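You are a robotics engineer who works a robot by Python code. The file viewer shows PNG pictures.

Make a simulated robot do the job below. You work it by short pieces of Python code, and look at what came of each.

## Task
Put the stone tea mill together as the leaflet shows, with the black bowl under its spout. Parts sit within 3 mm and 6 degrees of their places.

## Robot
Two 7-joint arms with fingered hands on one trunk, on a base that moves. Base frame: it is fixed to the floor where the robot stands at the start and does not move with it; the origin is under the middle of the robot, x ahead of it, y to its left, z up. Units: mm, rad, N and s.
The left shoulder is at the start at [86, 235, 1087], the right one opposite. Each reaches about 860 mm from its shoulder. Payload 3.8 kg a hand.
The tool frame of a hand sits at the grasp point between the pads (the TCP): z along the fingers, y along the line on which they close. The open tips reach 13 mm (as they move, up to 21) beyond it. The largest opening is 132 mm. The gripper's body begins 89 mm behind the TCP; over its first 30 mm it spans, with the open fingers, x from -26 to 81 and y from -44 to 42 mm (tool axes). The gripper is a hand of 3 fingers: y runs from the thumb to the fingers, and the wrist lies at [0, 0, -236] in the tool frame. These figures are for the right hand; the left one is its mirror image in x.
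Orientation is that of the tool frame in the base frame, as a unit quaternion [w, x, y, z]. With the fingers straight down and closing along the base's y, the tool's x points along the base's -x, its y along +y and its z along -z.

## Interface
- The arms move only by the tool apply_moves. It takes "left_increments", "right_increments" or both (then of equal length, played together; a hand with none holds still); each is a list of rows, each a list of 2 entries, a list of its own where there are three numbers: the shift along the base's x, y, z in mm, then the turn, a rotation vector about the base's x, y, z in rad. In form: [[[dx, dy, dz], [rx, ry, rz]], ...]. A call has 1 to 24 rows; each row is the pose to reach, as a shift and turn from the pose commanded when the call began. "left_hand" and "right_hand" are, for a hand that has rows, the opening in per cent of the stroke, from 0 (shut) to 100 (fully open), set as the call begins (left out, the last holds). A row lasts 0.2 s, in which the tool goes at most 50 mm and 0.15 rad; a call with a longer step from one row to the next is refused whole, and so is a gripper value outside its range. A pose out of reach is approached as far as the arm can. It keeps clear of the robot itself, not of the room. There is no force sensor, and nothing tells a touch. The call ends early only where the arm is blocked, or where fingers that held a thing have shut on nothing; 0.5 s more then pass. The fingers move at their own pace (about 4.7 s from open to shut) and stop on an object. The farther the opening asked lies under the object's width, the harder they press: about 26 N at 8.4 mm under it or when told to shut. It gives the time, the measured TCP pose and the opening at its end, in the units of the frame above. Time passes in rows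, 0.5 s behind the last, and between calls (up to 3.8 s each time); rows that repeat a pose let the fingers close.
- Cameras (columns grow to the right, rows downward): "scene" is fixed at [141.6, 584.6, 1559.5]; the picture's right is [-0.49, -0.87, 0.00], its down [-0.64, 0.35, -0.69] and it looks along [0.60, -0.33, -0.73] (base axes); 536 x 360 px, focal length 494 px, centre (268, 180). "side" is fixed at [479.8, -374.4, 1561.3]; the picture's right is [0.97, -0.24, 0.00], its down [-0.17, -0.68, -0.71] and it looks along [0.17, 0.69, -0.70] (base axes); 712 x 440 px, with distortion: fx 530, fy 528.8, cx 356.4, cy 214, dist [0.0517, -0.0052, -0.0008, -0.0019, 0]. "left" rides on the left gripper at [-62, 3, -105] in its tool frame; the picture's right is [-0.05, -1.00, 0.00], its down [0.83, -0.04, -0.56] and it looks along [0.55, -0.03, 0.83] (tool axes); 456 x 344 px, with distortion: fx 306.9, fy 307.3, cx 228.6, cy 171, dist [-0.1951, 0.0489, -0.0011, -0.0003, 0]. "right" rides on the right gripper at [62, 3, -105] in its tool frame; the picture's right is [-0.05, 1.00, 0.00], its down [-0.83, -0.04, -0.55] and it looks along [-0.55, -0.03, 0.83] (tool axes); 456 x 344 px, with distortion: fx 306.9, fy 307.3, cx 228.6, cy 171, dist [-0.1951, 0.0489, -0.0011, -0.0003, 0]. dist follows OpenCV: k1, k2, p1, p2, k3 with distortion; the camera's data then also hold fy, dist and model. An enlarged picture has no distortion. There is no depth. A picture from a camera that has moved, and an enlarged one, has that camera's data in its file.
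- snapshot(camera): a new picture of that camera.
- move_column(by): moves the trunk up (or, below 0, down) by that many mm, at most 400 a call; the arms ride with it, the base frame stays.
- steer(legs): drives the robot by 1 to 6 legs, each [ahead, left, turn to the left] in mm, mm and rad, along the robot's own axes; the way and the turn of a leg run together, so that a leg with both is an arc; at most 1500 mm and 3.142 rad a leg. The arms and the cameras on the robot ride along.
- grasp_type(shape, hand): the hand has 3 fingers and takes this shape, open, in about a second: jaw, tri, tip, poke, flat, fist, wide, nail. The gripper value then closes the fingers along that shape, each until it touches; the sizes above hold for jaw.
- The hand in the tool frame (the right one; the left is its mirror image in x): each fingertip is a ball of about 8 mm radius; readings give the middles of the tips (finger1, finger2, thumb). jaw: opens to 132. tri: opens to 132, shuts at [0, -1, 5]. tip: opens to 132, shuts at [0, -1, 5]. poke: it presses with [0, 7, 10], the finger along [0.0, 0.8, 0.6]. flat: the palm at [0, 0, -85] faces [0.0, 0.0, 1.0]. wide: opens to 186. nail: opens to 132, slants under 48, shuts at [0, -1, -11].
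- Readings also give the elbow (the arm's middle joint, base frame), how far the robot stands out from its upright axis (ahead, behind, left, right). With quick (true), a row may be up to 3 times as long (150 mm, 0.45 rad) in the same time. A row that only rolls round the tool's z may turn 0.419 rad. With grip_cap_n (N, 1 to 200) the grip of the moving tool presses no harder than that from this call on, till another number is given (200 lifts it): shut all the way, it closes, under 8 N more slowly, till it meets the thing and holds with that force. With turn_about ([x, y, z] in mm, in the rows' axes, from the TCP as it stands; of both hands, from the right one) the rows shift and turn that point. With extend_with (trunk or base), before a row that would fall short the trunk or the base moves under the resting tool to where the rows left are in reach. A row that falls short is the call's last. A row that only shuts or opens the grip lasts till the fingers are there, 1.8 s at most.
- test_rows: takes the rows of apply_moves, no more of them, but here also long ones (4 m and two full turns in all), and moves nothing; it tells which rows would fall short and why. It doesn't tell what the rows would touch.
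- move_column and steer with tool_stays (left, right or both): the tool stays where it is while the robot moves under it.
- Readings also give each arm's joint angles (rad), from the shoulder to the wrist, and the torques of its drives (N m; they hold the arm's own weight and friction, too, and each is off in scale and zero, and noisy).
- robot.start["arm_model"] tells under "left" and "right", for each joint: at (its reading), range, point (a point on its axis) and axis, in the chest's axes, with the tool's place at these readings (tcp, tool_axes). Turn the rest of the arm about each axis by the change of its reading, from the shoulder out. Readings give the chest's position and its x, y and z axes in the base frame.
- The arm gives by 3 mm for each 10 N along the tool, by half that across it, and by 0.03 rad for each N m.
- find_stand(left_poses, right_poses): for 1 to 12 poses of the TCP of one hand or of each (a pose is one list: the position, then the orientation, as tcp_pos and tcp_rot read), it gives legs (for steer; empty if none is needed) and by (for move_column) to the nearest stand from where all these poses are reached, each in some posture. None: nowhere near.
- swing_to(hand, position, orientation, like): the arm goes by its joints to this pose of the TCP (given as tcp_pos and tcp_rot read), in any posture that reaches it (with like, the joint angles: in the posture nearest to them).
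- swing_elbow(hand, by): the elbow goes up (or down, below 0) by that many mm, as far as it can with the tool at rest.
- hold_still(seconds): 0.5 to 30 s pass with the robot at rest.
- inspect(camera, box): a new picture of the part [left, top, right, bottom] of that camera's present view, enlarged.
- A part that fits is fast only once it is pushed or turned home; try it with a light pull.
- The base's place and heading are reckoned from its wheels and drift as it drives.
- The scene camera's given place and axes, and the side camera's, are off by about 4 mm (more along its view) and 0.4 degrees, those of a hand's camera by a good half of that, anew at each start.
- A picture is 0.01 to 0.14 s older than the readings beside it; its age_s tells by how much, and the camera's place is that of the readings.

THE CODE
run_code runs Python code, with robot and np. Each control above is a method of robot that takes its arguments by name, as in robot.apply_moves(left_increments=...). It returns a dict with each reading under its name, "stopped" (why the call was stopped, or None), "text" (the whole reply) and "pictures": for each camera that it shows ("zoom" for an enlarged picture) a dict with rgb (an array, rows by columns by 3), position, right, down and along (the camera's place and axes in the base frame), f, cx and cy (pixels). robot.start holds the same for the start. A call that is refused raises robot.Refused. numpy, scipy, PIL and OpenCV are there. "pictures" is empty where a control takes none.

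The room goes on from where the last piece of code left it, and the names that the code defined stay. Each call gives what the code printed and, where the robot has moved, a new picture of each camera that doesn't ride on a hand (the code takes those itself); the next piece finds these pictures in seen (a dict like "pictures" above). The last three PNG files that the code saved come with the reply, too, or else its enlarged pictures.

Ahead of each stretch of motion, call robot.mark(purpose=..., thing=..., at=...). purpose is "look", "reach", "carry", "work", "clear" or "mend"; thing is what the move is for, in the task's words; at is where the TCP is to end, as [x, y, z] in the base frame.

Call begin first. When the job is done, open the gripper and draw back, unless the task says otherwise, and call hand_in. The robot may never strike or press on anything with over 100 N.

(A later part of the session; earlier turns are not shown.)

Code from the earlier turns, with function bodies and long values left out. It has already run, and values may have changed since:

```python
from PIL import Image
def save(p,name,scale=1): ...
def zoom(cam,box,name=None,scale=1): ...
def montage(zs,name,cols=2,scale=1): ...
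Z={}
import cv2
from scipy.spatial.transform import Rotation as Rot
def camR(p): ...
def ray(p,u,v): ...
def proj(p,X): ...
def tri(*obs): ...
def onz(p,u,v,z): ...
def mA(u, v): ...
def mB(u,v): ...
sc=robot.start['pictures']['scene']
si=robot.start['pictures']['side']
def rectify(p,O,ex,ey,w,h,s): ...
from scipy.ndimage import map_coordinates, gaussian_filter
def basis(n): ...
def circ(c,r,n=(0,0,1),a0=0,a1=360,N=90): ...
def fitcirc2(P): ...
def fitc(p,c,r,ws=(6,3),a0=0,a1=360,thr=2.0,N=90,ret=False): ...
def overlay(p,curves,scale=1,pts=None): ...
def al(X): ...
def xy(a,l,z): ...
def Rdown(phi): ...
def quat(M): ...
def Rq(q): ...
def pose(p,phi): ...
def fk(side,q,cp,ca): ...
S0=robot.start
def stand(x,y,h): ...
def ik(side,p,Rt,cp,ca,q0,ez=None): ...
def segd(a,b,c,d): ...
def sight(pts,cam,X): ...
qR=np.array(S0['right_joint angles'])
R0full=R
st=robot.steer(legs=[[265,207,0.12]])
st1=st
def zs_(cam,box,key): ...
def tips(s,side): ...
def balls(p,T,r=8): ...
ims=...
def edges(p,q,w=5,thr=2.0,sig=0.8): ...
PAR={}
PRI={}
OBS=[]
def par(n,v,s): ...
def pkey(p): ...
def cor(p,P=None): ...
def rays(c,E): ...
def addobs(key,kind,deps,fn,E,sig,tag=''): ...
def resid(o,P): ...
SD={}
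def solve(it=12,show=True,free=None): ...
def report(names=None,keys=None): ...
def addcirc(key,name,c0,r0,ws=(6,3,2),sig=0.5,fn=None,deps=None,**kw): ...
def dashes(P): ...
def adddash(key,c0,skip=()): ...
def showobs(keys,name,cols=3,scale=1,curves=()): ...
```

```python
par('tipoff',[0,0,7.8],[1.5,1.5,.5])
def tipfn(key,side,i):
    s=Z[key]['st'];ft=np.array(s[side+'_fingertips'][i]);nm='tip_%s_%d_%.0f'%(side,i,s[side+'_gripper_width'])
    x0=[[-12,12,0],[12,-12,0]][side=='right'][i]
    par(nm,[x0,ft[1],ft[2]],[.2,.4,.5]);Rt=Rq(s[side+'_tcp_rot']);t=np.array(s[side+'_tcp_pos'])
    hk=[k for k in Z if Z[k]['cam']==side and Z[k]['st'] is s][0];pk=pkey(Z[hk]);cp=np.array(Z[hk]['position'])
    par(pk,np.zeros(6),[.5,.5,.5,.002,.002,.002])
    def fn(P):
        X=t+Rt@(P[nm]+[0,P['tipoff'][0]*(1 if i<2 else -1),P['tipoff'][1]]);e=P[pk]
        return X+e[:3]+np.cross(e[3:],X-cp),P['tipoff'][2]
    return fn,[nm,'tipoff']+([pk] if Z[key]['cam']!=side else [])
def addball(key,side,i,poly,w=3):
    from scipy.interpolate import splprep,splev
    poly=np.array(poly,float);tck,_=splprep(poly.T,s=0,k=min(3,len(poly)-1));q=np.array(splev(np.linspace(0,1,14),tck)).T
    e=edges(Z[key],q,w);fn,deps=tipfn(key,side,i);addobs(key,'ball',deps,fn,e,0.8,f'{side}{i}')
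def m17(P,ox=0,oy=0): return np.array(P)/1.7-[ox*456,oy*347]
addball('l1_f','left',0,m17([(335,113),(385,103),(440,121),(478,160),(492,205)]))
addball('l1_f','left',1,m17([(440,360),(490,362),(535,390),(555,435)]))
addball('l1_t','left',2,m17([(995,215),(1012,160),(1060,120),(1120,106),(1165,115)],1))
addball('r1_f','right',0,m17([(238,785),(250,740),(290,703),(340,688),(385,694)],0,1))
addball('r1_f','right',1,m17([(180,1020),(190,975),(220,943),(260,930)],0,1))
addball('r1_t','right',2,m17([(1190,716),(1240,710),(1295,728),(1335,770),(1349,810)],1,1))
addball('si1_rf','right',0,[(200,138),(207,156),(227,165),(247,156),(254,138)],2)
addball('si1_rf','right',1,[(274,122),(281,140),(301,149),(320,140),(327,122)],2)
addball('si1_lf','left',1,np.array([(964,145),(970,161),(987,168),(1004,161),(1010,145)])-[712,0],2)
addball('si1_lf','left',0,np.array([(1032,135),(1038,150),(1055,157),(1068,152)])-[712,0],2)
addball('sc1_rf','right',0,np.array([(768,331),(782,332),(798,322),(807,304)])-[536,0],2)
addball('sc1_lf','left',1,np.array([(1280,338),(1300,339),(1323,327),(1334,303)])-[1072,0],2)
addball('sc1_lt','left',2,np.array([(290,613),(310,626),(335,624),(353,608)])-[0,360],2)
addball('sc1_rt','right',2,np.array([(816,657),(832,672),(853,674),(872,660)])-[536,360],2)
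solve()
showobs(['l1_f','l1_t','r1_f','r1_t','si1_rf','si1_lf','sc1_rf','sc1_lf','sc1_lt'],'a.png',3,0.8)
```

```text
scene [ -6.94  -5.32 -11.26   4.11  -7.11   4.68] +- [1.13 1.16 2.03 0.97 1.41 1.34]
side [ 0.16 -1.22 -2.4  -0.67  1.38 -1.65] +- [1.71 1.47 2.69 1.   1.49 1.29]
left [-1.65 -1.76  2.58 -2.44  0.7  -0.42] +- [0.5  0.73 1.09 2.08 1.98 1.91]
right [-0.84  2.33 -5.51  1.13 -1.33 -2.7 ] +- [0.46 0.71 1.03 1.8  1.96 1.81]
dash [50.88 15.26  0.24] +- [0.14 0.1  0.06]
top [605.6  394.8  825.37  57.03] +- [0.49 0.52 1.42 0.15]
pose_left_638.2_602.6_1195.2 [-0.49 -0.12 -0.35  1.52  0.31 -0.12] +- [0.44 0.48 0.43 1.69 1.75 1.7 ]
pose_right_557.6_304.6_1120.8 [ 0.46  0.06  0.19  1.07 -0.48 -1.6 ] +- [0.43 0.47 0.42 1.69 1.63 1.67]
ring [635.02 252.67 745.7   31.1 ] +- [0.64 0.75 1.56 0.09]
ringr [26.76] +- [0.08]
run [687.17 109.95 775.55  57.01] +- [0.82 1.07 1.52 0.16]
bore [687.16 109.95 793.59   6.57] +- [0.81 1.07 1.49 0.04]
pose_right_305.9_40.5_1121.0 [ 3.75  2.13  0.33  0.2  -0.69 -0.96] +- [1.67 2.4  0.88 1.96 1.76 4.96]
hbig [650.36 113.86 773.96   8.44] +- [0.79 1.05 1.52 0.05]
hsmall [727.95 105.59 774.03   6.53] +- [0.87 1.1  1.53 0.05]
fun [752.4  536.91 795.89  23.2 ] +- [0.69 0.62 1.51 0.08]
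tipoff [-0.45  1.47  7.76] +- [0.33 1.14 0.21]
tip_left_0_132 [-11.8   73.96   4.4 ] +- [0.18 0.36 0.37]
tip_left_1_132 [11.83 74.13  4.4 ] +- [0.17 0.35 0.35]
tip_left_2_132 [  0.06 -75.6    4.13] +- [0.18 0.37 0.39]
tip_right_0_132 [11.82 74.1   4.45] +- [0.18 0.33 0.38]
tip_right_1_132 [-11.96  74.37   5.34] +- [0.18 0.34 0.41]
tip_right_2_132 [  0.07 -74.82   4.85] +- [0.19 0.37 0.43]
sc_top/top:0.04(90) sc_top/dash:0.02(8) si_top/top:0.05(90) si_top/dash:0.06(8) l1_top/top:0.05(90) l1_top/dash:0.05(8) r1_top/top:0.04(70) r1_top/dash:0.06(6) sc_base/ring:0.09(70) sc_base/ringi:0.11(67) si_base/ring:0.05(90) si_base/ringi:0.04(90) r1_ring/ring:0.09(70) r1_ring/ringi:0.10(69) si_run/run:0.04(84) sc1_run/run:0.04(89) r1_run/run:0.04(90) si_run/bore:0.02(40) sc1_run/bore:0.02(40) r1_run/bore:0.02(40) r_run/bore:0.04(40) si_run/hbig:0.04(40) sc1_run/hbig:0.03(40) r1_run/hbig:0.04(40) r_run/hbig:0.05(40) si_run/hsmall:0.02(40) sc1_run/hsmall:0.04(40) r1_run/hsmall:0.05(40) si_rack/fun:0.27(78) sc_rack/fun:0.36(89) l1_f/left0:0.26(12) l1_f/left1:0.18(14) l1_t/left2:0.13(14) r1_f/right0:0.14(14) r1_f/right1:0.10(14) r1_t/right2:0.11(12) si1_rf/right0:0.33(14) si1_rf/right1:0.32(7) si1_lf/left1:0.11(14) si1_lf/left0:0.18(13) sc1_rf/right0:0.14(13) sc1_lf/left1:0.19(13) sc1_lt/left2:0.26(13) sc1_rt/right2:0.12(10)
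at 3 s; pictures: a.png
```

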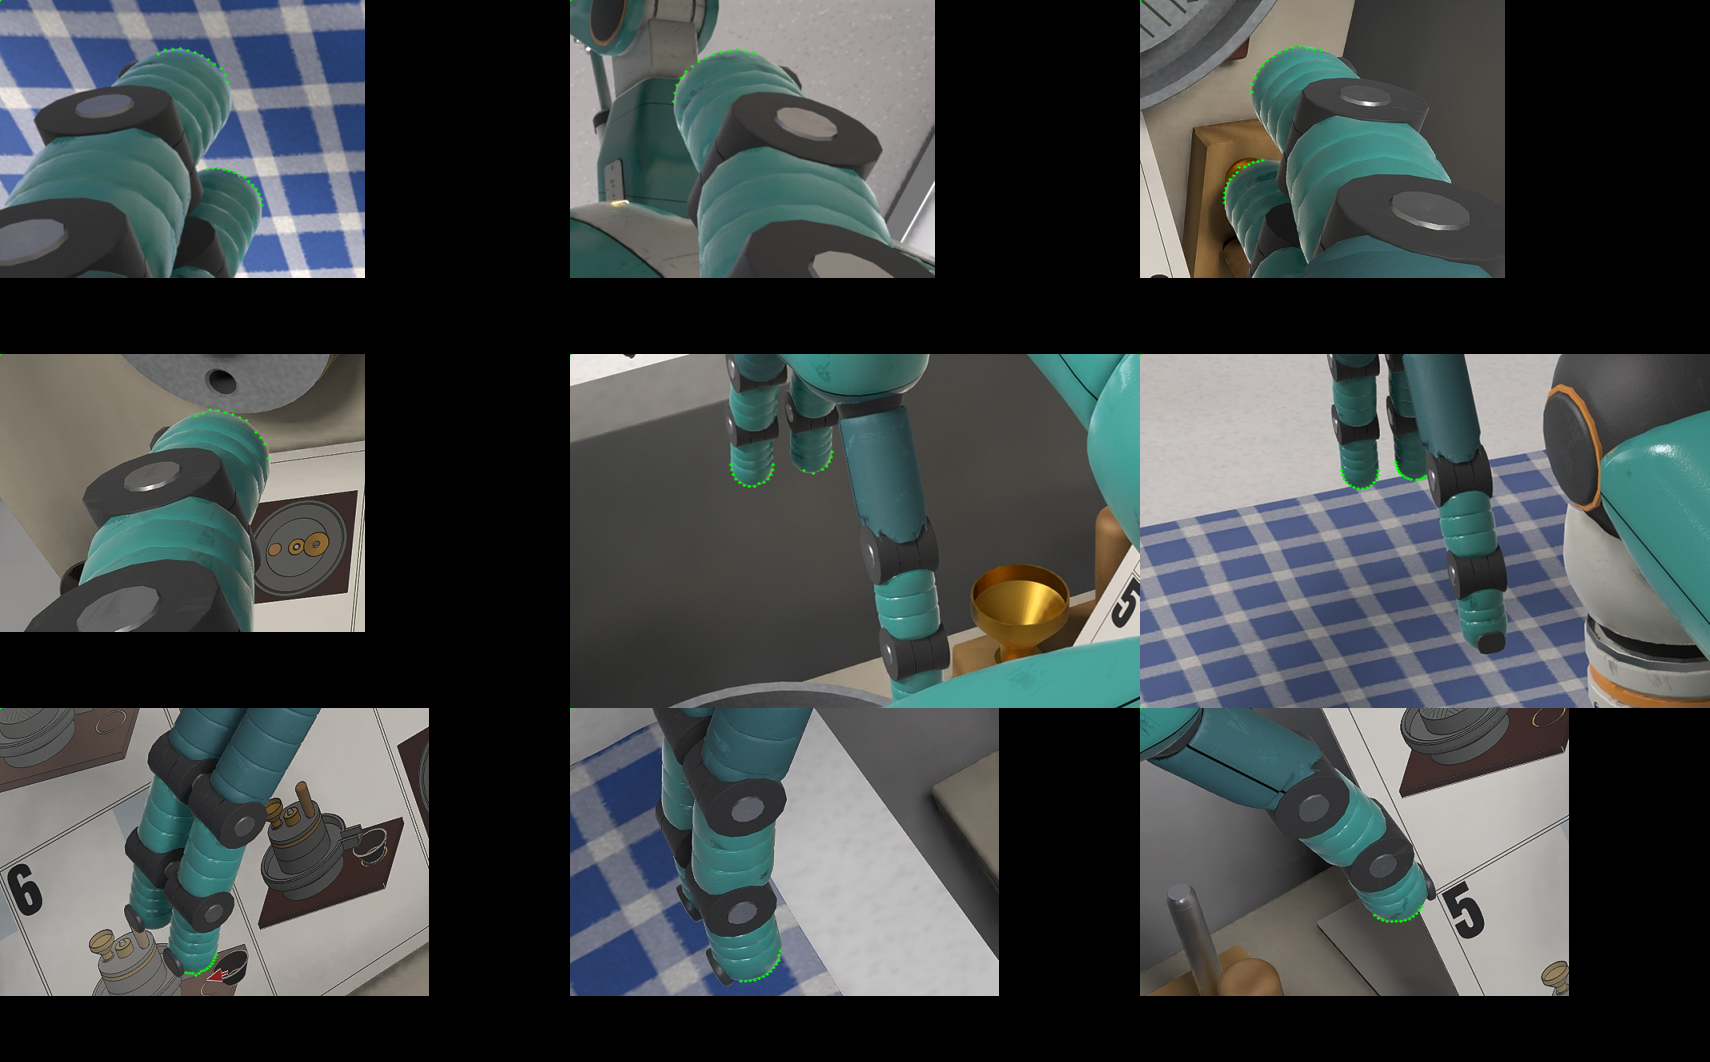

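```python
sc['cam']='scene';si['cam']='side'
C=lambda k:cor(Z[k])
print('leaflet TL',al(tri((cor(sc),116,123),(cor(si),436,88))[0]),'BL',al(tri((cor(sc),181,260),(cor(si),367,203))[0]),'TR',al(tri((cor(sc),290,42),(cor(si),586,220))[0]),'BR',al(tri((cor(sc),327,163),(cor(si),476,351))[0]))
rk=[tri((C('sc_rack'),*mA(*a)),(C('si_rack'),*mB(*b))) for a,b in [((563,395),(1193,941)),((433,480),(1116,849)),((574,435),(1189,1002)),((447,520),(1114,908))]];print(rk)
ah=onz(C('sc_axle'),577/2.5,510/2.5,rk[0][0][2]);print('axle hole',ah,al(ah),'fun',al(PAR['fun'][:3]))
for z in [830,835]: print(onz(C('sc_axle'),452/2.5,124/2.5,z))
print('handle top',tri((C('sc_rack'),*mA(330,155)),(C('si_rack'),*mB(1387,637))))
from scipy.spatial.transform import Slerp
from scipy.interpolate import PchipInterpolator
def prof(n,e=0.25):
    t=(np.arange(n)+.5)/n;v=np.minimum(1,np.minimum(t,1-t)/e+0.1);return np.cumsum(v)/v.sum()
def mkrows(side,pts,Rt,n,rot=(0,1),e=0.25,rnd=0):
    p0=np.array(st[side+'_tcp_pos']);R0=Rq(st[side+'_tcp_rot'])
    W=np.vstack([p0]+[np.array(p,float) for p in pts]);d=np.r_[0,np.cumsum(np.linalg.norm(np.diff(W,axis=0),axis=1)+1e-6)]
    s=prof(n,e);rv=np.zeros(3) if Rt is None else Rot.from_matrix(Rt@R0.T).as_rotvec()
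    def at(x): return np.array([np.interp(x,d,W[:,j]) for j in range(3)])
    rows=[]
    for si_ in s:
        x=si_*d[-1];h=min(rnd,x,d[-1]-x);p=np.mean([at(x+o) for o in np.linspace(-h,h,11)],0)
        f=np.clip((si_-rot[0])/(rot[1]-rot[0]),0,1);rows.append([[float(v) for v in p-p0],[float(v) for v in rv*f]])
    return rows
def brief(s):
    print('t',s['time_s'],'stopped',s['stopped'],'chest',s.get('chest position'))
    for k in ['left','right']:
        M=Rq(s[k+'_tcp_rot']);print(k,s[k+'_tcp_pos'],'phi %.1f'%np.degrees(np.arctan2(M[1,0],M[0,0])),'zax',np.round(M[:2,2]*1e3),'w',s[k+'_gripper_width'],'tips',s[k+'_fingertips'],'\n   q',s[k+'_joint angles'],'tq',s[k+'_joint torques'],'elbow',s[k+'_elbow'])
HIST=[]
def mv(**kw):
    global st
    st=robot.apply_moves(**kw);HIST.append((kw,st));brief(st);return st
rl=mkrows('left',[[850,564,905]],Rdown(-23),24,e=0.2);rr=mkrows('right',[[684,112,870]],Rdown(252),24)
print(robot.test_rows(left_increments=rl,right_increments=rr)['text'])
cp,ca=np.array(st['chest position']),np.array(st['chest axes'])
for ez in [1000,1090,1180]:
    q,e,pts=ik('right',np.array([684,112,870.]),Rdown(252),cp,ca,qR,ez);print(q,e,pts[3],sight(pts,si,[606,395,825]),sight(pts,si,[606,395,900]))
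```

```text
leaflet TL [947.79 305.07 993.86] BL [795.88 307.23 736.06] TR [ 944.4  -114.31  995.6 ] BR [ 796.89 -114.01  735.7 ]
[(array([734.36, 506.8 , 754.26]), array([0.87, 0.87])), (array([722.9 , 554.82, 754.29]), array([0.46, 0.46])), (array([733.95, 506.55, 730.21]), array([0.17, 0.17])), (array([722.49, 554.64, 730.52]), array([0.17, 0.17]))]
axle hole [853.7  560.68 754.26] [951.62 370.94 754.26] fun [847.59 368.75 795.89]
[858.53 558.87 830.  ]
[853.69 559.1  835.  ]
handle top (array([805.03, 547.24, 826.56]), array([0.48, 0.48]))
every row is in reach
left fingertips at the last pose, as now bent (base frame): [[809.0, 500.0, 900.0], [832.0, 490.0, 900.0], [879.0, 632.0, 901.0]]
right fingertips at the last pose, as now bent (base frame): [[610.0, 124.0, 865.0], [618.0, 147.0, 865.0], [756.0, 89.0, 866.0]]
[ 1.4   1.01 -0.66  2.19  1.5  -1.94 -1.33] 0.0009660478615855411 [ 633.51 -162.94 1000.16] [173, 122] [201, 124]
[ 1.71  1.21 -1.07  2.2   1.63 -1.62 -1.33] 0.0009389674768367177 [ 632.94 -182.16 1090.03] [151, 123] [178, 124]
[ 2.16  1.28 -1.64  2.21  1.74 -1.3  -1.36] 0.001058060237652251 [ 623.97 -171.54 1179.79] [112, 120] [138, 124]
at 3 s; pictures: scene, side
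```

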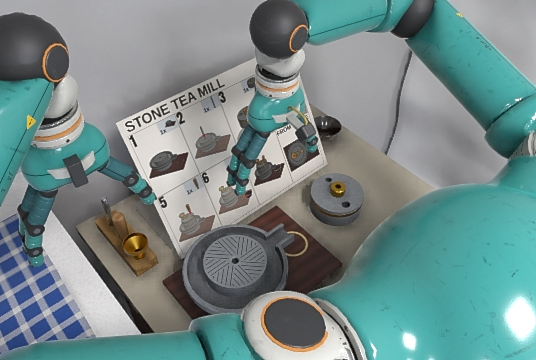

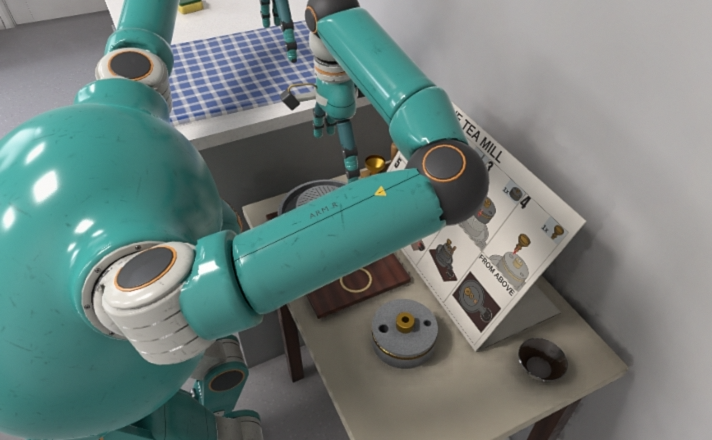

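```python
robot.mark(purpose='reach',thing='axle',at=[854,560,829])
mv(left_increments=rl,right_increments=rr,left_hand=24,right_hand=38)
def snaps(name='c.png',sides=('left','right')):
    global SN
    SN={}
    for s in sides:
        p=robot.snapshot(camera=s)['pictures'][s];p['cam']=s;p['st']=st;SN[s]=p
    if name: montage(list(SN.values()),name,len(sides),1.7)
snaps()
```

```text
t 7.9 stopped None chest [295.8, 233.3, 1080.0]
left [850.7, 562.8, 904.5] phi -22.8 zax [-4. -1.] w 30.3 tips [[-11.6, 23.6, 5.6], [11.8, 23.1, 4.8], [0.4, -25.0, 3.6]] 
   q [1.85, 1.042, -1.124, 1.199, -1.571, 1.7, 1.634] tq [17.3, 5.67, 5.26, 0.4, -0.07, 0.01, 0.02] elbow [572.0, 671.2, 1103.9]
right [685.1, 111.4, 870.1] phi -108.1 zax [-4.  2.] w 50.3 tips [[11.7, 32.8, 5.1], [-11.7, 32.7, 4.3], [0.1, -34.4, 4.1]] 
   q [1.721, 1.218, -1.089, 2.197, 1.63, -1.606, -1.335] tq [13.52, 3.79, 8.34, -0.15, 0.22, -0.04, 0.07] elbow [629.6, -183.8, 1094.9]
at 8 s; pictures: scene, side, c.png
```

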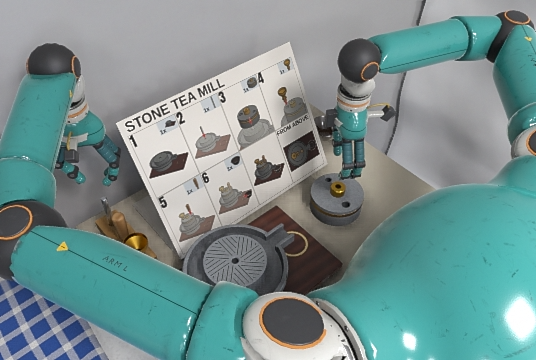

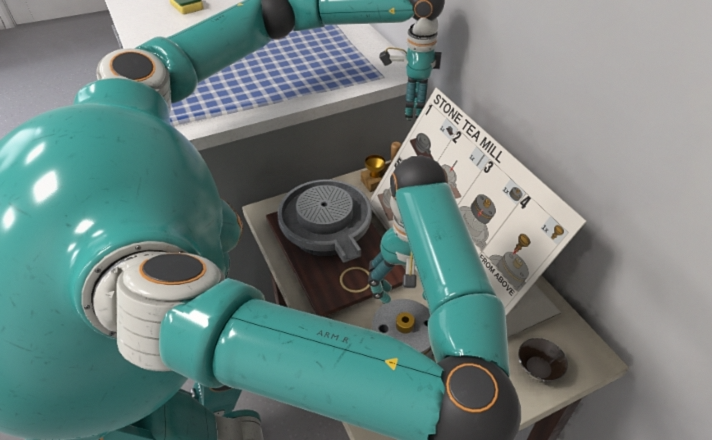

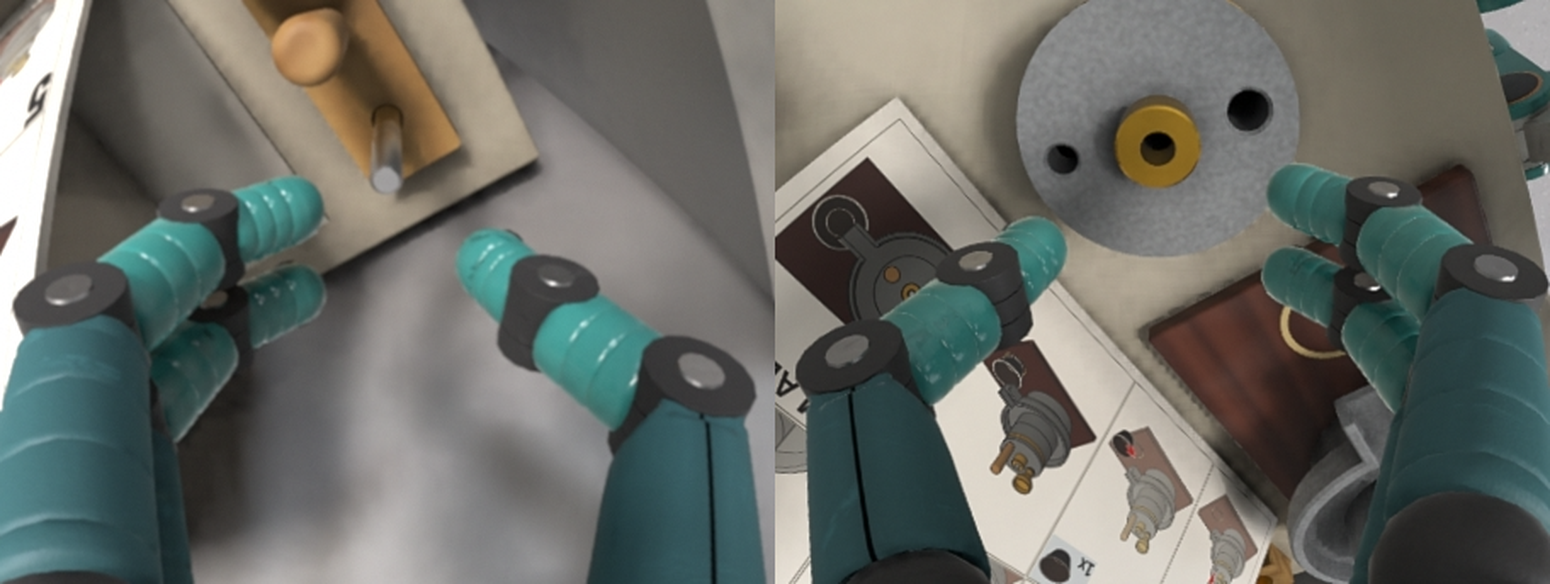

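```python
st2=st
zs_('left',[185,45,275,125],'l2_axle');zs_('left',[135,0,235,70],'l2_han');zs_('left',[130,90,330,210],'l2_tips');zs_('left',[120,0,330,130],'l2_rack')
zs_('right',[130,0,320,160],'r2_run');zs_('right',[120,80,340,200],'r2_tips');zs_('scene',[65,145,130,205],'sc2_lf')
montage([Z[k] for k in ['l2_axle','l2_han']],'a.png',2,2)
montage([overlay(C(k),balls(C(k),np.vstack([tips(st,'left'),tips(st,'right')])-[0,0,1.4],7.8) if k!='l2_rack' else [],1.7) for k in ['l2_tips','r2_tips','l2_rack']]+[{'rgb':overlay(C('sc2_lf'),balls(C('sc2_lf'),tips(st,'left')-[0,0,1.4],7.8),1.4)['rgb']}],'b.png',2)
for n in ['run','bore','hbig','hsmall']: print(n,addcirc('r2_run',n,PAR[n][:3],PAR[n][3],(5,2),N=90 if n=='run' else 40),PAR[n])
```

```text
run (array([686.26, 108.98, 775.55]), np.float64(56.90361050584529)) [687.17 109.95 775.55  57.01]
bore (array([686.29, 109.04, 793.59]), np.float64(6.580724761533445)) [687.16 109.95 793.59   6.57]
hbig (array([649.51, 112.91, 773.96]), np.float64(8.378874800441672)) [650.36 113.86 773.96   8.44]
hsmall (array([727.05, 104.73, 774.03]), np.float64(6.48555121601753)) [727.95 105.59 774.03   6.53]
at 8 s; pictures: a.png, b.png
```

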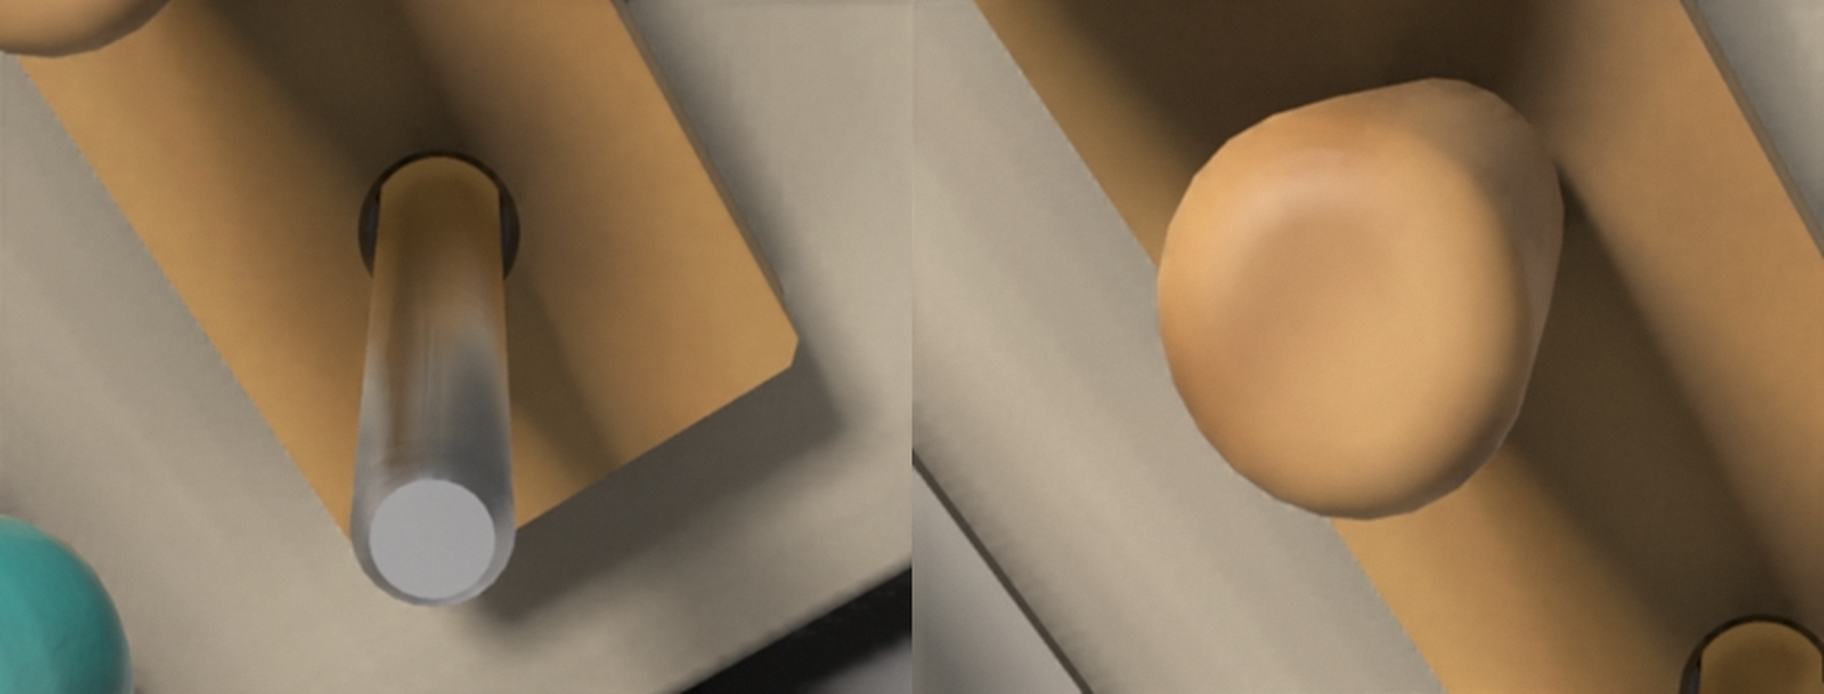

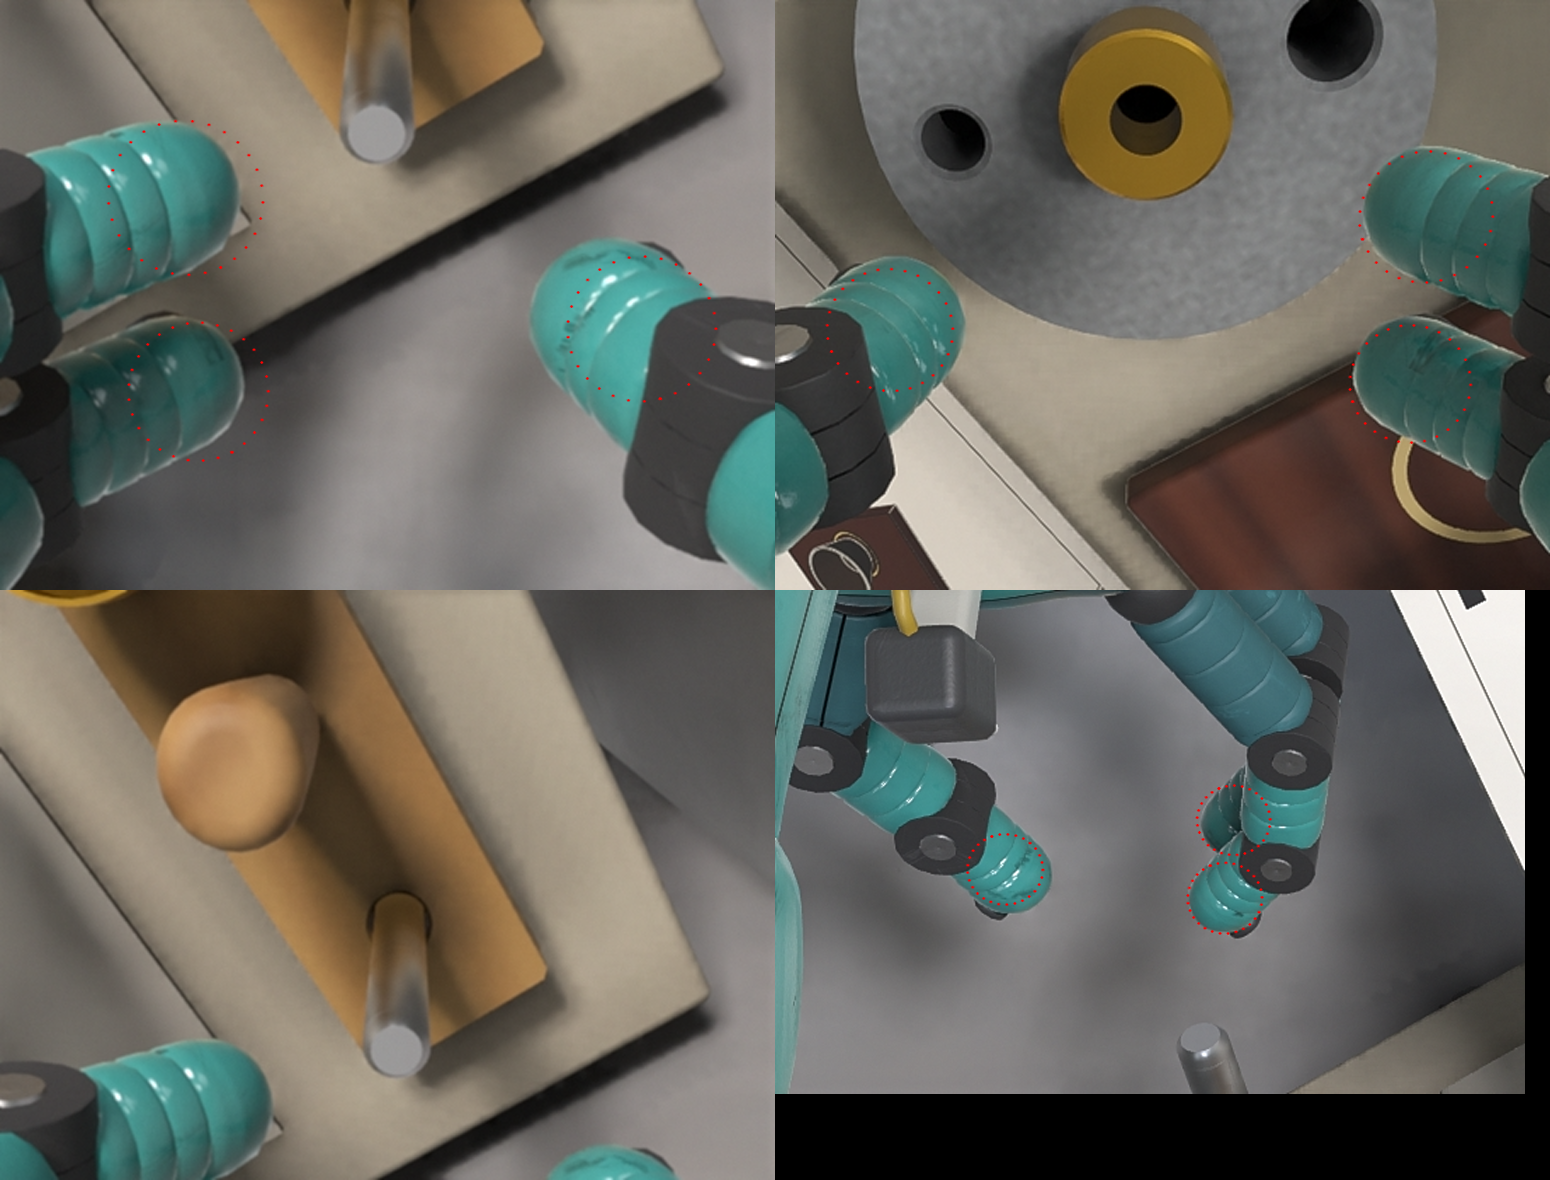

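```python
def mount(p,s,side):
    Rt=Rq(s[side+'_tcp_rot']);return Rt.T@(np.array(p['position'])-s[side+'_tcp_pos']),camR(p)@Rt
np.set_printoptions(precision=4)
for p,s,side in [(R0full,S0,'right'),(Z['r1_top'],st1,'right'),(Z['r2_run'],st2,'right'),(SN['right'],st2,'right'),(Z['l1_top'],st1,'left'),(Z['l2_axle'],st2,'left'),(SN['left'],st2,'left')]:
    m=mount(p,s,side);print(side,m[0],m[1].ravel(),p['position'])
np.set_printoptions(precision=2)
r=robot.snapshot(camera='left');print(r.keys(),r['text'])
for k in ['l2_axle','l2_tips','l2_rack','l1_f','l1_t','l1_top']: print(k,Z[k]['f'],Z[k]['cx'],Z[k]['cy'],Z[k]['age_s'])
print(onz(C('l2_axle'),433/2,538/2,834),onz(C('l2_tips'),377/1.7,133/1.7,834),onz(C('l2_rack'),397/1.7,1049/1.7-347,834),onz(cor(SN['left']),386/1.7,178/1.7,834))
```

```text
right [  63.498     3.2813 -104.3207] [-0.053   0.9986  0.0009 -0.8316 -0.0436 -0.5537 -0.5528 -0.0301  0.8327] [ 305.9   40.5 1121. ]
right [  61.5937    3.5127 -104.2   ] [-0.0512  0.9987  0.0001 -0.8304 -0.0426 -0.5555 -0.5548 -0.0285  0.8315] [ 557.6  304.6 1120.8]
right [  63.0265    3.8843 -104.1298] [-0.05    0.9987  0.0021 -0.83   -0.0404 -0.5564 -0.5556 -0.0296  0.8309] [662.2  52.5 974.2]
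right [  63.0265    3.8843 -104.1298] [-0.05    0.9987  0.0021 -0.83   -0.0404 -0.5564 -0.5556 -0.0296  0.8309] [662.2  52.5 974.2]
left [ -62.0445    1.133  -105.2096] [-0.0536 -0.9986  0.0004  0.8302 -0.0448 -0.5557  0.5549 -0.0294  0.8314] [ 638.2  602.6 1195.2]
left [ -62.4899    4.5385 -104.1682] [-0.0511 -0.9987 -0.0014  0.8301 -0.0417 -0.5561  0.5553 -0.0295  0.8311] [ 791.8  583.  1008.9]
left [ -62.4899    4.5385 -104.1682] [-0.0511 -0.9987 -0.0014  0.8301 -0.0417 -0.5561  0.5553 -0.0295  0.8311] [ 791.8  583.  1008.9]
dict_keys(['stopped', 'text', 'taken', 'pictures']) taken
l2_axle 1259.9 221.9 536.0 0.048
l2_tips 675.6 224.5 221.5 0.048
l2_rack 609.5 235.9 399.6 0.048
l1_f 848.7 759.1 271.0 0.027
l1_t 939.9 -359.9 158.3 0.027
l1_top 752.7 -227.6 500.5 0.027
[854.35 557.42 834.  ] [854.34 557.47 834.  ] [854.26 557.53 834.  ] [853.3  557.66 834.  ]
at 8 s; pictures: none, as the robot has not moved
```

```python
def orth(M):
    U,S,Vt=np.linalg.svd(M);return U@Vt
MR=orth(np.array([[-0.0518,0.9987,0.0004],[-0.8305,-0.0426,-0.5555],[-0.5547,-0.0294,0.8315]]))
MNT={'right':(np.array([62.4,3.2,-104.6]),MR),'left':(np.array([-62.4,3.2,-104.6]),MR*np.array([[1,-1,-1],[-1,1,1],[-1,1,1]]))}
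print(MNT['left'][1])
def tool(p,P=None,raw=False):
    P=P or PAR;m,Mr=MNT[p['cam']];Rt=p.setdefault('R0',camR(p)).T@Mr;pos=np.array(p['position'],float)
    if not raw and pkey(p) in P:
        e=P[pkey(p)];pos=pos+e[:3];Rt=cv2.Rodrigues(e[3:])[0]@Rt
    return pos-Rt@m,Rt
def regpose(p):
    if p['cam'] in MNT and p['st'] is not S0:
        t,Rt=tool(p,raw=True);s=p['st'];side=p['cam']
        d=np.r_[(np.array(s[side+'_tcp_pos'])-t)/2,Rot.from_matrix(Rq(s[side+'_tcp_rot'])@Rt.T).as_rotvec()/2]
        par(pkey(p),d,1);PRI[pkey(p)]=(d,np.array([.55,.55,.5,.0012,.0012,.0015]))
def zs_(cam,box,key):
    z=zoom(cam,[int(round(b)) for b in box]);z['cam']=cam;z['st']=st;Z[key]=z;regpose(z);return z
for k in Z: regpose(Z[k])
def tipfn(key,side,i):
    s=Z[key]['st'];ft=np.array(s[side+'_fingertips'][i]);nm='tip_%s_%d_%.0f'%(side,i,s[side+'_gripper_width'])
    x0=[[-11.85,11.85,0],[11.85,-11.85,0]][side=='right'][i]
    par(nm,[x0,ft[1],ft[2]],[.1,.4,.5]);hk=[k for k in Z if Z[k]['cam']==side and Z[k]['st'] is s][0];pk=pkey(Z[hk])
    to='tipoff' if s[side+'_gripper_width']>100 else 'tipoff2';par(to,[-.5,1.2,7.8],[1,1,.3])
    def fn(P):
        t,Rt=tool(Z[hk],P);return t+Rt@(P[nm]+[0,P[to][0]*(1 if i<2 else -1),P[to][1]]),P[to][2]
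    return fn,[nm,to]+([pk] if Z[key]['cam']!=side else [])
for o in [o for o in OBS if o['kind']=='ball']:
    fn,deps=tipfn(o['key'],o['tag'][:-1],int(o['tag'][-1]));addobs(o['key'],'ball',deps,fn,o['E'],0.8,o['tag'])
addball('l2_tips','left',0,m17([(160,122),(205,133),(233,170),(237,210),(222,245)]))
addball('l2_tips','left',1,m17([(195,320),(228,340),(244,380),(232,420),(205,441)]))
addball('l2_tips','left',2,m17([(630,241),(580,245),(545,272),(530,315),(540,355)]))
addball('r2_tips','right',0,m17([(1435,147),(1395,158),(1370,190),(1365,225),(1380,258)],1))
addball('r2_tips','right',1,m17([(1405,318),(1372,335),(1355,370),(1362,405),(1390,430)],1))
addball('r2_tips','right',2,m17([(880,257),(920,261),(952,285),(965,325),(955,360)],1))
print(addcirc('l2_axle','axtop',onz(C('l2_axle'),433/2,538/2,834),4.4,(3,2),N=40),addcirc('sc_axle','axtop',onz(C('sc_axle'),451/2.5,124/2.5,834),4.4,(2,1.5),N=40))
print(addcirc('sc2_lf','axtop',onz(C('sc2_lf'),(1201-775)/1.4,(1037-590)/1.4,834),4.4,(2,1.5),N=40))
solve()
print(fitc(C('l2_axle'),onz(C('l2_axle'),439/2,229/2,754.3),7.5,(4,2),a0=40,a1=280))
print('axle width',np.linalg.norm(onz(C('l2_axle'),351/2,520/2,829)-onz(C('l2_axle'),515/2,520/2,829)))
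print(tool(Z['l2_axle']),tool(Z['r2_run']))
```

```text
[[-0.05 -1.   -0.  ]
 [ 0.83 -0.04 -0.56]
 [ 0.55 -0.03  0.83]]
(array([854.59, 557.83, 834.  ]), np.float64(4.503178786048481)) (array([854.83, 559.15, 834.  ]), np.float64(4.415425015971218))
(array([854.95, 559.16, 834.  ]), np.float64(4.4767812476357856))
scene [ -6.29  -5.51 -10.5    4.31  -6.66   5.19] +- [0.99 1.01 1.34 0.9  1.07 1.08]
side [ 0.92 -0.82 -1.9  -0.77  2.06 -1.33] +- [1.37 1.18 1.56 0.97 1.29 0.96]
left [ 0.32 -1.3   2.66 -2.05  1.07  1.29] +- [0.33 0.51 0.86 1.66 1.66 1.55]
right [-1.11  2.7  -4.81  1.54 -2.34 -2.74] +- [0.31 0.5  0.79 1.41 1.44 1.41]
dash [50.85 15.29  0.24] +- [0.08 0.08 0.06]
top [605.57 394.41 825.3   57.  ] +- [0.38 0.35 0.91 0.09]
pose_left_638.2_602.6_1195.2 [-0.49  1.3  -0.81  0.54 -0.14 -0.87] +- [0.45 0.46 0.41 1.11 1.14 1.32]
pose_right_557.6_304.6_1120.8 [-0.11 -0.19  0.35  0.46  0.15 -1.39] +- [0.38 0.38 0.34 1.06 1.05 1.2 ]
ring [635.05 252.39 745.67  31.08] +- [0.43 0.41 0.96 0.06]
ringr [26.75] +- [0.05]
run [687.26 109.78 775.47  56.97] +- [0.51 0.54 0.95 0.09]
bore [687.28 109.79 793.5    6.57] +- [0.5  0.53 0.94 0.04]
pose_right_305.9_40.5_1121.0 [ 3.32  1.8   0.26  0.15 -0.55 -0.83] +- [1.41 2.04 0.86 1.96 1.73 4.66]
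hbig [650.48 113.68 773.91   8.42] +- [0.5  0.53 0.95 0.04]
hsmall [728.04 105.46 773.95   6.52] +- [0.52 0.55 0.96 0.04]
fun [752.17 536.54 795.84  23.18] +- [0.53 0.4  0.96 0.05]
tipoff [-0.53  1.54  7.84] +- [0.31 0.85 0.21]
tip_left_0_132 [-11.82  73.97   4.43] +- [0.17 0.35 0.36]
tip_left_1_132 [11.81 74.22  4.45] +- [0.17 0.32 0.34]
tip_left_2_132 [  0.05 -75.51   4.27] +- [0.18 0.33 0.37]
tip_right_0_132 [11.83 73.89  4.41] +- [0.17 0.31 0.37]
tip_right_1_132 [-11.95  74.24   5.4 ] +- [0.18 0.33 0.4 ]
tip_right_2_132 [  0.09 -75.14   4.62] +- [0.19 0.35 0.41]
pose_right_662.2_52.5_974.2 [ 0.67  0.06  0.43 -0.13  0.39 -0.94] +- [0.45 0.48 0.38 1.14 1.12 1.32]
pose_left_791.8_583.0_1008.9 [ 0.22  0.32  0.16 -0.48  0.51  0.21] +- [0.54 0.45 0.49 1.17 1.19 1.49]
tip_left_0_30 [-11.81  23.57   5.22] +- [0.1  0.3  0.46]
tipoff2 [-0.46  1.19  7.86] +- [0.31 0.78 0.21]
tip_left_1_30 [11.85 23.19  4.74] +- [0.1  0.3  0.44]
tip_left_2_30 [ -0.03 -24.81   4.01] +- [0.1  0.33 0.44]
tip_right_0_50 [11.83 33.03  4.88] +- [0.1  0.3  0.47]
tip_right_1_50 [-11.85  32.8    4.33] +- [0.1  0.3  0.43]
tip_right_2_50 [  0.01 -34.2    4.31] +- [0.1  0.33 0.45]
axtop [856.41 558.74 832.07   4.51] +- [1.12 0.46 1.72 0.05]
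sc_top/top:0.05(90) sc_top/dash:0.03(8) si_top/top:0.04(90) si_top/dash:0.06(8) l1_top/top:0.05(90) l1_top/dash:0.05(8) r1_top/top:0.04(70) r1_top/dash:0.06(6) sc_base/ring:0.09(70) sc_base/ringi:0.12(67) si_base/ring:0.05(90) si_base/ringi:0.04(90) r1_ring/ring:0.08(70) r1_ring/ringi:0.10(69) si_run/run:0.04(84) sc1_run/run:0.04(89) r1_run/run:0.04(90) si_run/bore:0.02(40) sc1_run/bore:0.02(40) r1_run/bore:0.02(40) r_run/bore:0.04(40) si_run/hbig:0.04(40) sc1_run/hbig:0.03(40) r1_run/hbig:0.04(40) r_run/hbig:0.05(40) si_run/hsmall:0.02(40) sc1_run/hsmall:0.04(40) r1_run/hsmall:0.05(40) si_rack/fun:0.27(78) sc_rack/fun:0.36(89) r2_run/run:0.06(77) r2_run/bore:0.03(40) r2_run/hbig:0.03(40) r2_run/hsmall:0.03(40) l1_f/left0:0.24(12) l1_f/left1:0.14(14) l1_t/left2:0.15(14) r1_f/right0:0.14(14) r1_f/right1:0.07(14) r1_t/right2:0.19(12) si1_rf/right0:0.31(14) si1_rf/right1:0.37(7) si1_lf/left1:0.12(14) si1_lf/left0:0.15(13) sc1_rf/right0:0.16(13) sc1_lf/left1:0.20(13) sc1_lt/left2:0.28(13) sc1_rt/right2:0.23(10) l2_tips/left0:0.30(14) l2_tips/left1:0.10(14) l2_tips/left2:0.26(14) r2_tips/right0:0.15(14) r2_tips/right1:0.12(14) r2_tips/right2:0.25(14) l2_axle/axtop:0.05(40) sc_axle/axtop:0.12(29) sc2_lf/axtop:0.06(40)
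(array([856.1 , 558.95, 754.3 ]), np.float64(7.81), np.float64(0.1), 83)
axle width 12.069675144791164
(array([850.35, 561.89, 904.26]), array([[ 0.92, -0.39, -0.  ],
       [-0.39, -0.92, -0.  ],
       [-0.  ,  0.  , -1.  ]])) (array([685.02, 111.13, 870.12]), array([[-0.31, -0.95, -0.  ],
       [-0.95,  0.31,  0.  ],
       [-0.  ,  0.  , -1.  ]]))
at 8 s; pictures: none, as the robot has not moved
```

```python
def relrows(pts,rv=(0,0,0),n=6,rot=(0,1),e=0.25,rnd=0):
    W=np.vstack([np.zeros(3)]+[np.array(p,float) for p in pts]);d=np.r_[0,np.cumsum(np.linalg.norm(np.diff(W,axis=0),axis=1)+1e-6)]
    def at(x): return np.array([np.interp(x,d,W[:,j]) for j in range(3)])
    rows=[]
    for s in prof(n,e):
        x=s*d[-1];h=min(rnd,x,d[-1]-x);p=np.mean([at(x+o) for o in np.linspace(-h,h,11)],0)
        f=np.clip((s-rot[0])/(rot[1]-rot[0]),0,1);rows.append([[float(v) for v in p],[float(v) for v in np.array(rv)*f]])
    return rows
t,Rt=tool(Z['l2_axle']);goal=np.array([856.1,558.9,820])-2.6*Rt[:,1]
print(goal,goal-t)
mv(left_increments=relrows([[*(goal-t)[:2],-50],goal-t],n=7,rnd=15))
zs_('left',[130,90,330,230],'l3');zs_('scene',[70,180,150,250],'sc3')
montage([overlay(C('l3'),[circ(PAR['axtop'][:3],4.5,N=30)],1.7),overlay(C('sc3'),[],1.5)],'a.png')
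```

```text
[857.11 561.3  819.99] [  6.76  -0.59 -84.26]
t 9.8 stopped None chest [295.7, 233.3, 1080.3]
left [854.8, 563.0, 819.9] phi -23.0 zax [-2. -2.] w 30.3 tips [[-11.6, 23.6, 5.6], [11.8, 23.1, 4.8], [0.4, -25.0, 3.6]] 
   q [1.742, 0.993, -1.187, 1.171, -1.609, 1.539, 1.618] tq [16.45, 5.51, 5.3, 0.7, -0.02, -0.03, 0.04] elbow [575.8, 662.5, 1068.9]
right [685.1, 111.9, 870.4] phi -108.1 zax [-4.  2.] w 50.3 tips [[11.7, 32.8, 5.1], [-11.7, 32.7, 4.3], [0.1, -34.4, 4.1]] 
   q [1.721, 1.216, -1.089, 2.197, 1.63, -1.606, -1.335] tq [13.37, 4.1, 8.23, -0.08, 0.16, -0.1, 0.08] elbow [629.6, -183.8, 1094.9]
at 10 s; pictures: scene, side, a.png
```

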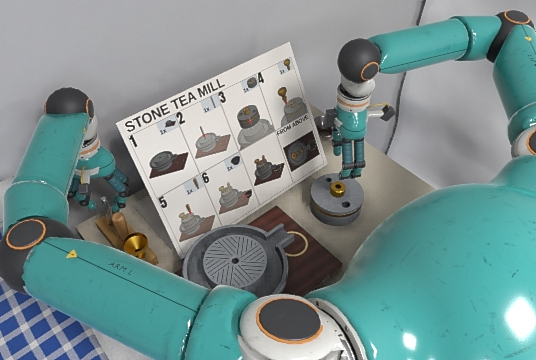

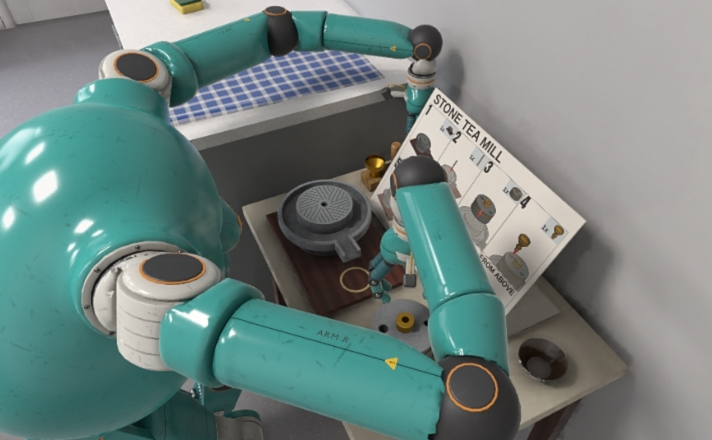

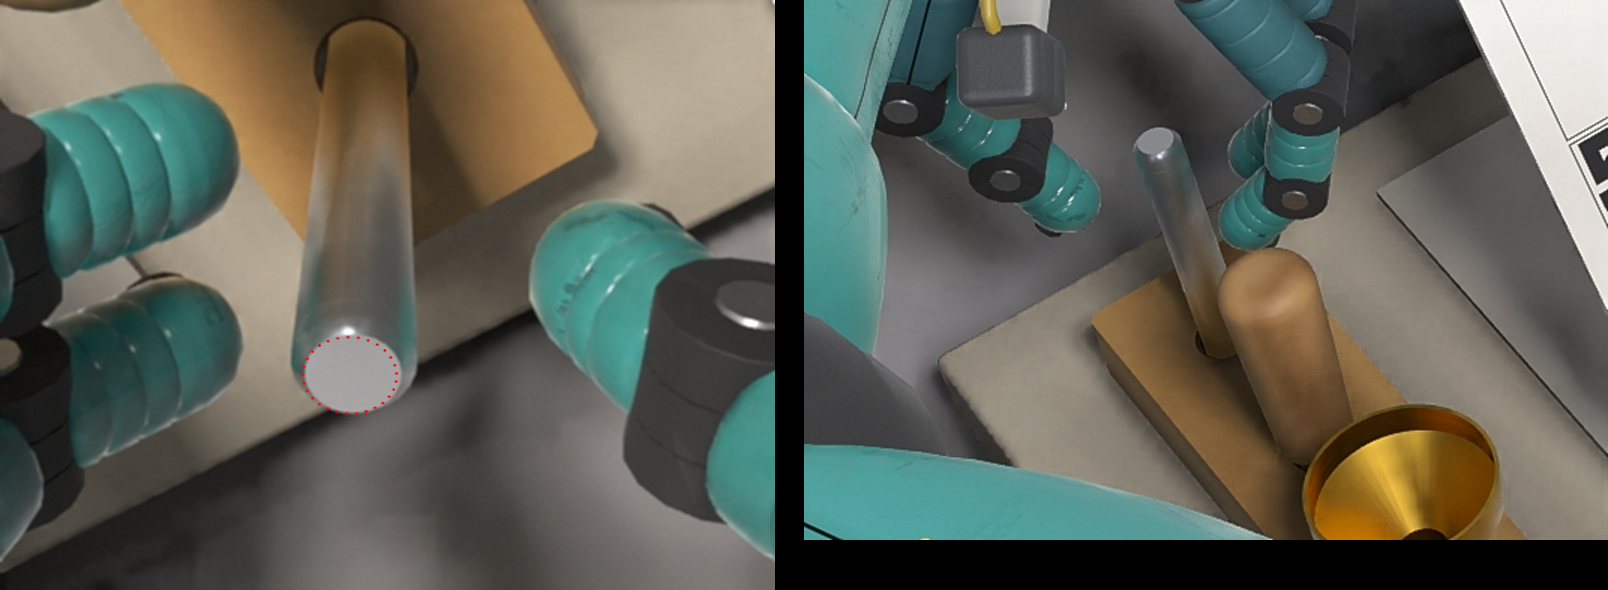

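```python
print(addcirc('l3','axtop',PAR['axtop'][:3],4.5,(3,2),N=40))
solve(5,show=False);report(['axtop','left',pkey(Z['l3'])],['l3'])
t,Rt=tool(Z['l3']);print(t,tool(Z['l3'],raw=True)[0],'axle top in tool',Rt.T@(PAR['axtop'][:3]-t))
print(fk('left',st['left_joint angles'],np.array(st['chest position']),st['chest axes'])[0],fk('left',st2['left_joint angles'],np.array(st2['chest position']),st2['chest axes'])[0])
print(fitc(C('l3'),onz(C('l3'),365/1.7,66/1.7,754.3),7.8,(3,2),a0=40,a1=280))
```

```text
(array([856.34, 559.1 , 832.07]), np.float64(4.6368878895093655))
axtop [856.04 558.93 832.57   4.53] +- [0.95 0.41 1.52 0.05]
left [ 0.25 -1.27  2.7  -2.31  0.92  1.23] +- [0.32 0.51 0.86 1.65 1.64 1.53]
pose_left_797.7_582.7_925.2 [-0.48  0.73 -0.27  0.07 -1.26  0.45] +- [0.41 0.4  0.45 1.19 1.18 1.49]
l3/axtop:0.07(38)
[855.53 561.81 820.16] [855.87 561.05 820.35] axle top in tool [  1.56   2.49 -12.41]
[855.78 560.91 819.28] [849.39 562.41 903.33]
(array([855.19, 559.27, 754.3 ]), np.float64(7.85), np.float64(0.09), 84)
at 10 s; pictures: none, as the robot has not moved
```

```python
ZR=[[0,0,0],[0,0,0]]
mv(left_increments=[ZR],left_hand=0,grip_cap_n=7)
zs_('left',[130,90,330,230],'l4');zs_('scene',[70,180,150,250],'sc4')
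montage([overlay(C('l4'),[circ(PAR['axtop'][:3],4.5,N=30)],1.7),overlay(C('sc4'),[],1.5)],'a.png')
```

```text
t 11.4 stopped None chest [295.8, 233.4, 1080.3]
left [854.7, 563.2, 819.7] phi -23.0 zax [-2. -2.] w 0.1 tips [[-12.5, 9.0, 6.6], [12.5, 9.9, 4.5], [-0.6, -7.6, 4.2]] 
   q [1.74, 0.995, -1.187, 1.171, -1.609, 1.539, 1.618] tq [16.94, 5.65, 5.56, 0.31, 0.0, -0.02, -0.02] elbow [575.8, 662.5, 1068.9]
right [685.1, 111.9, 870.4] phi -108.1 zax [-4.  2.] w 50.3 tips [[11.7, 32.8, 5.1], [-11.7, 32.7, 4.3], [0.1, -34.4, 4.1]] 
   q [1.721, 1.216, -1.089, 2.197, 1.63, -1.606, -1.335] tq [13.77, 3.87, 8.34, 0.12, 0.14, -0.09, 0.07] elbow [629.6, -183.8, 1094.9]
at 11 s; pictures: scene, side, a.png
```

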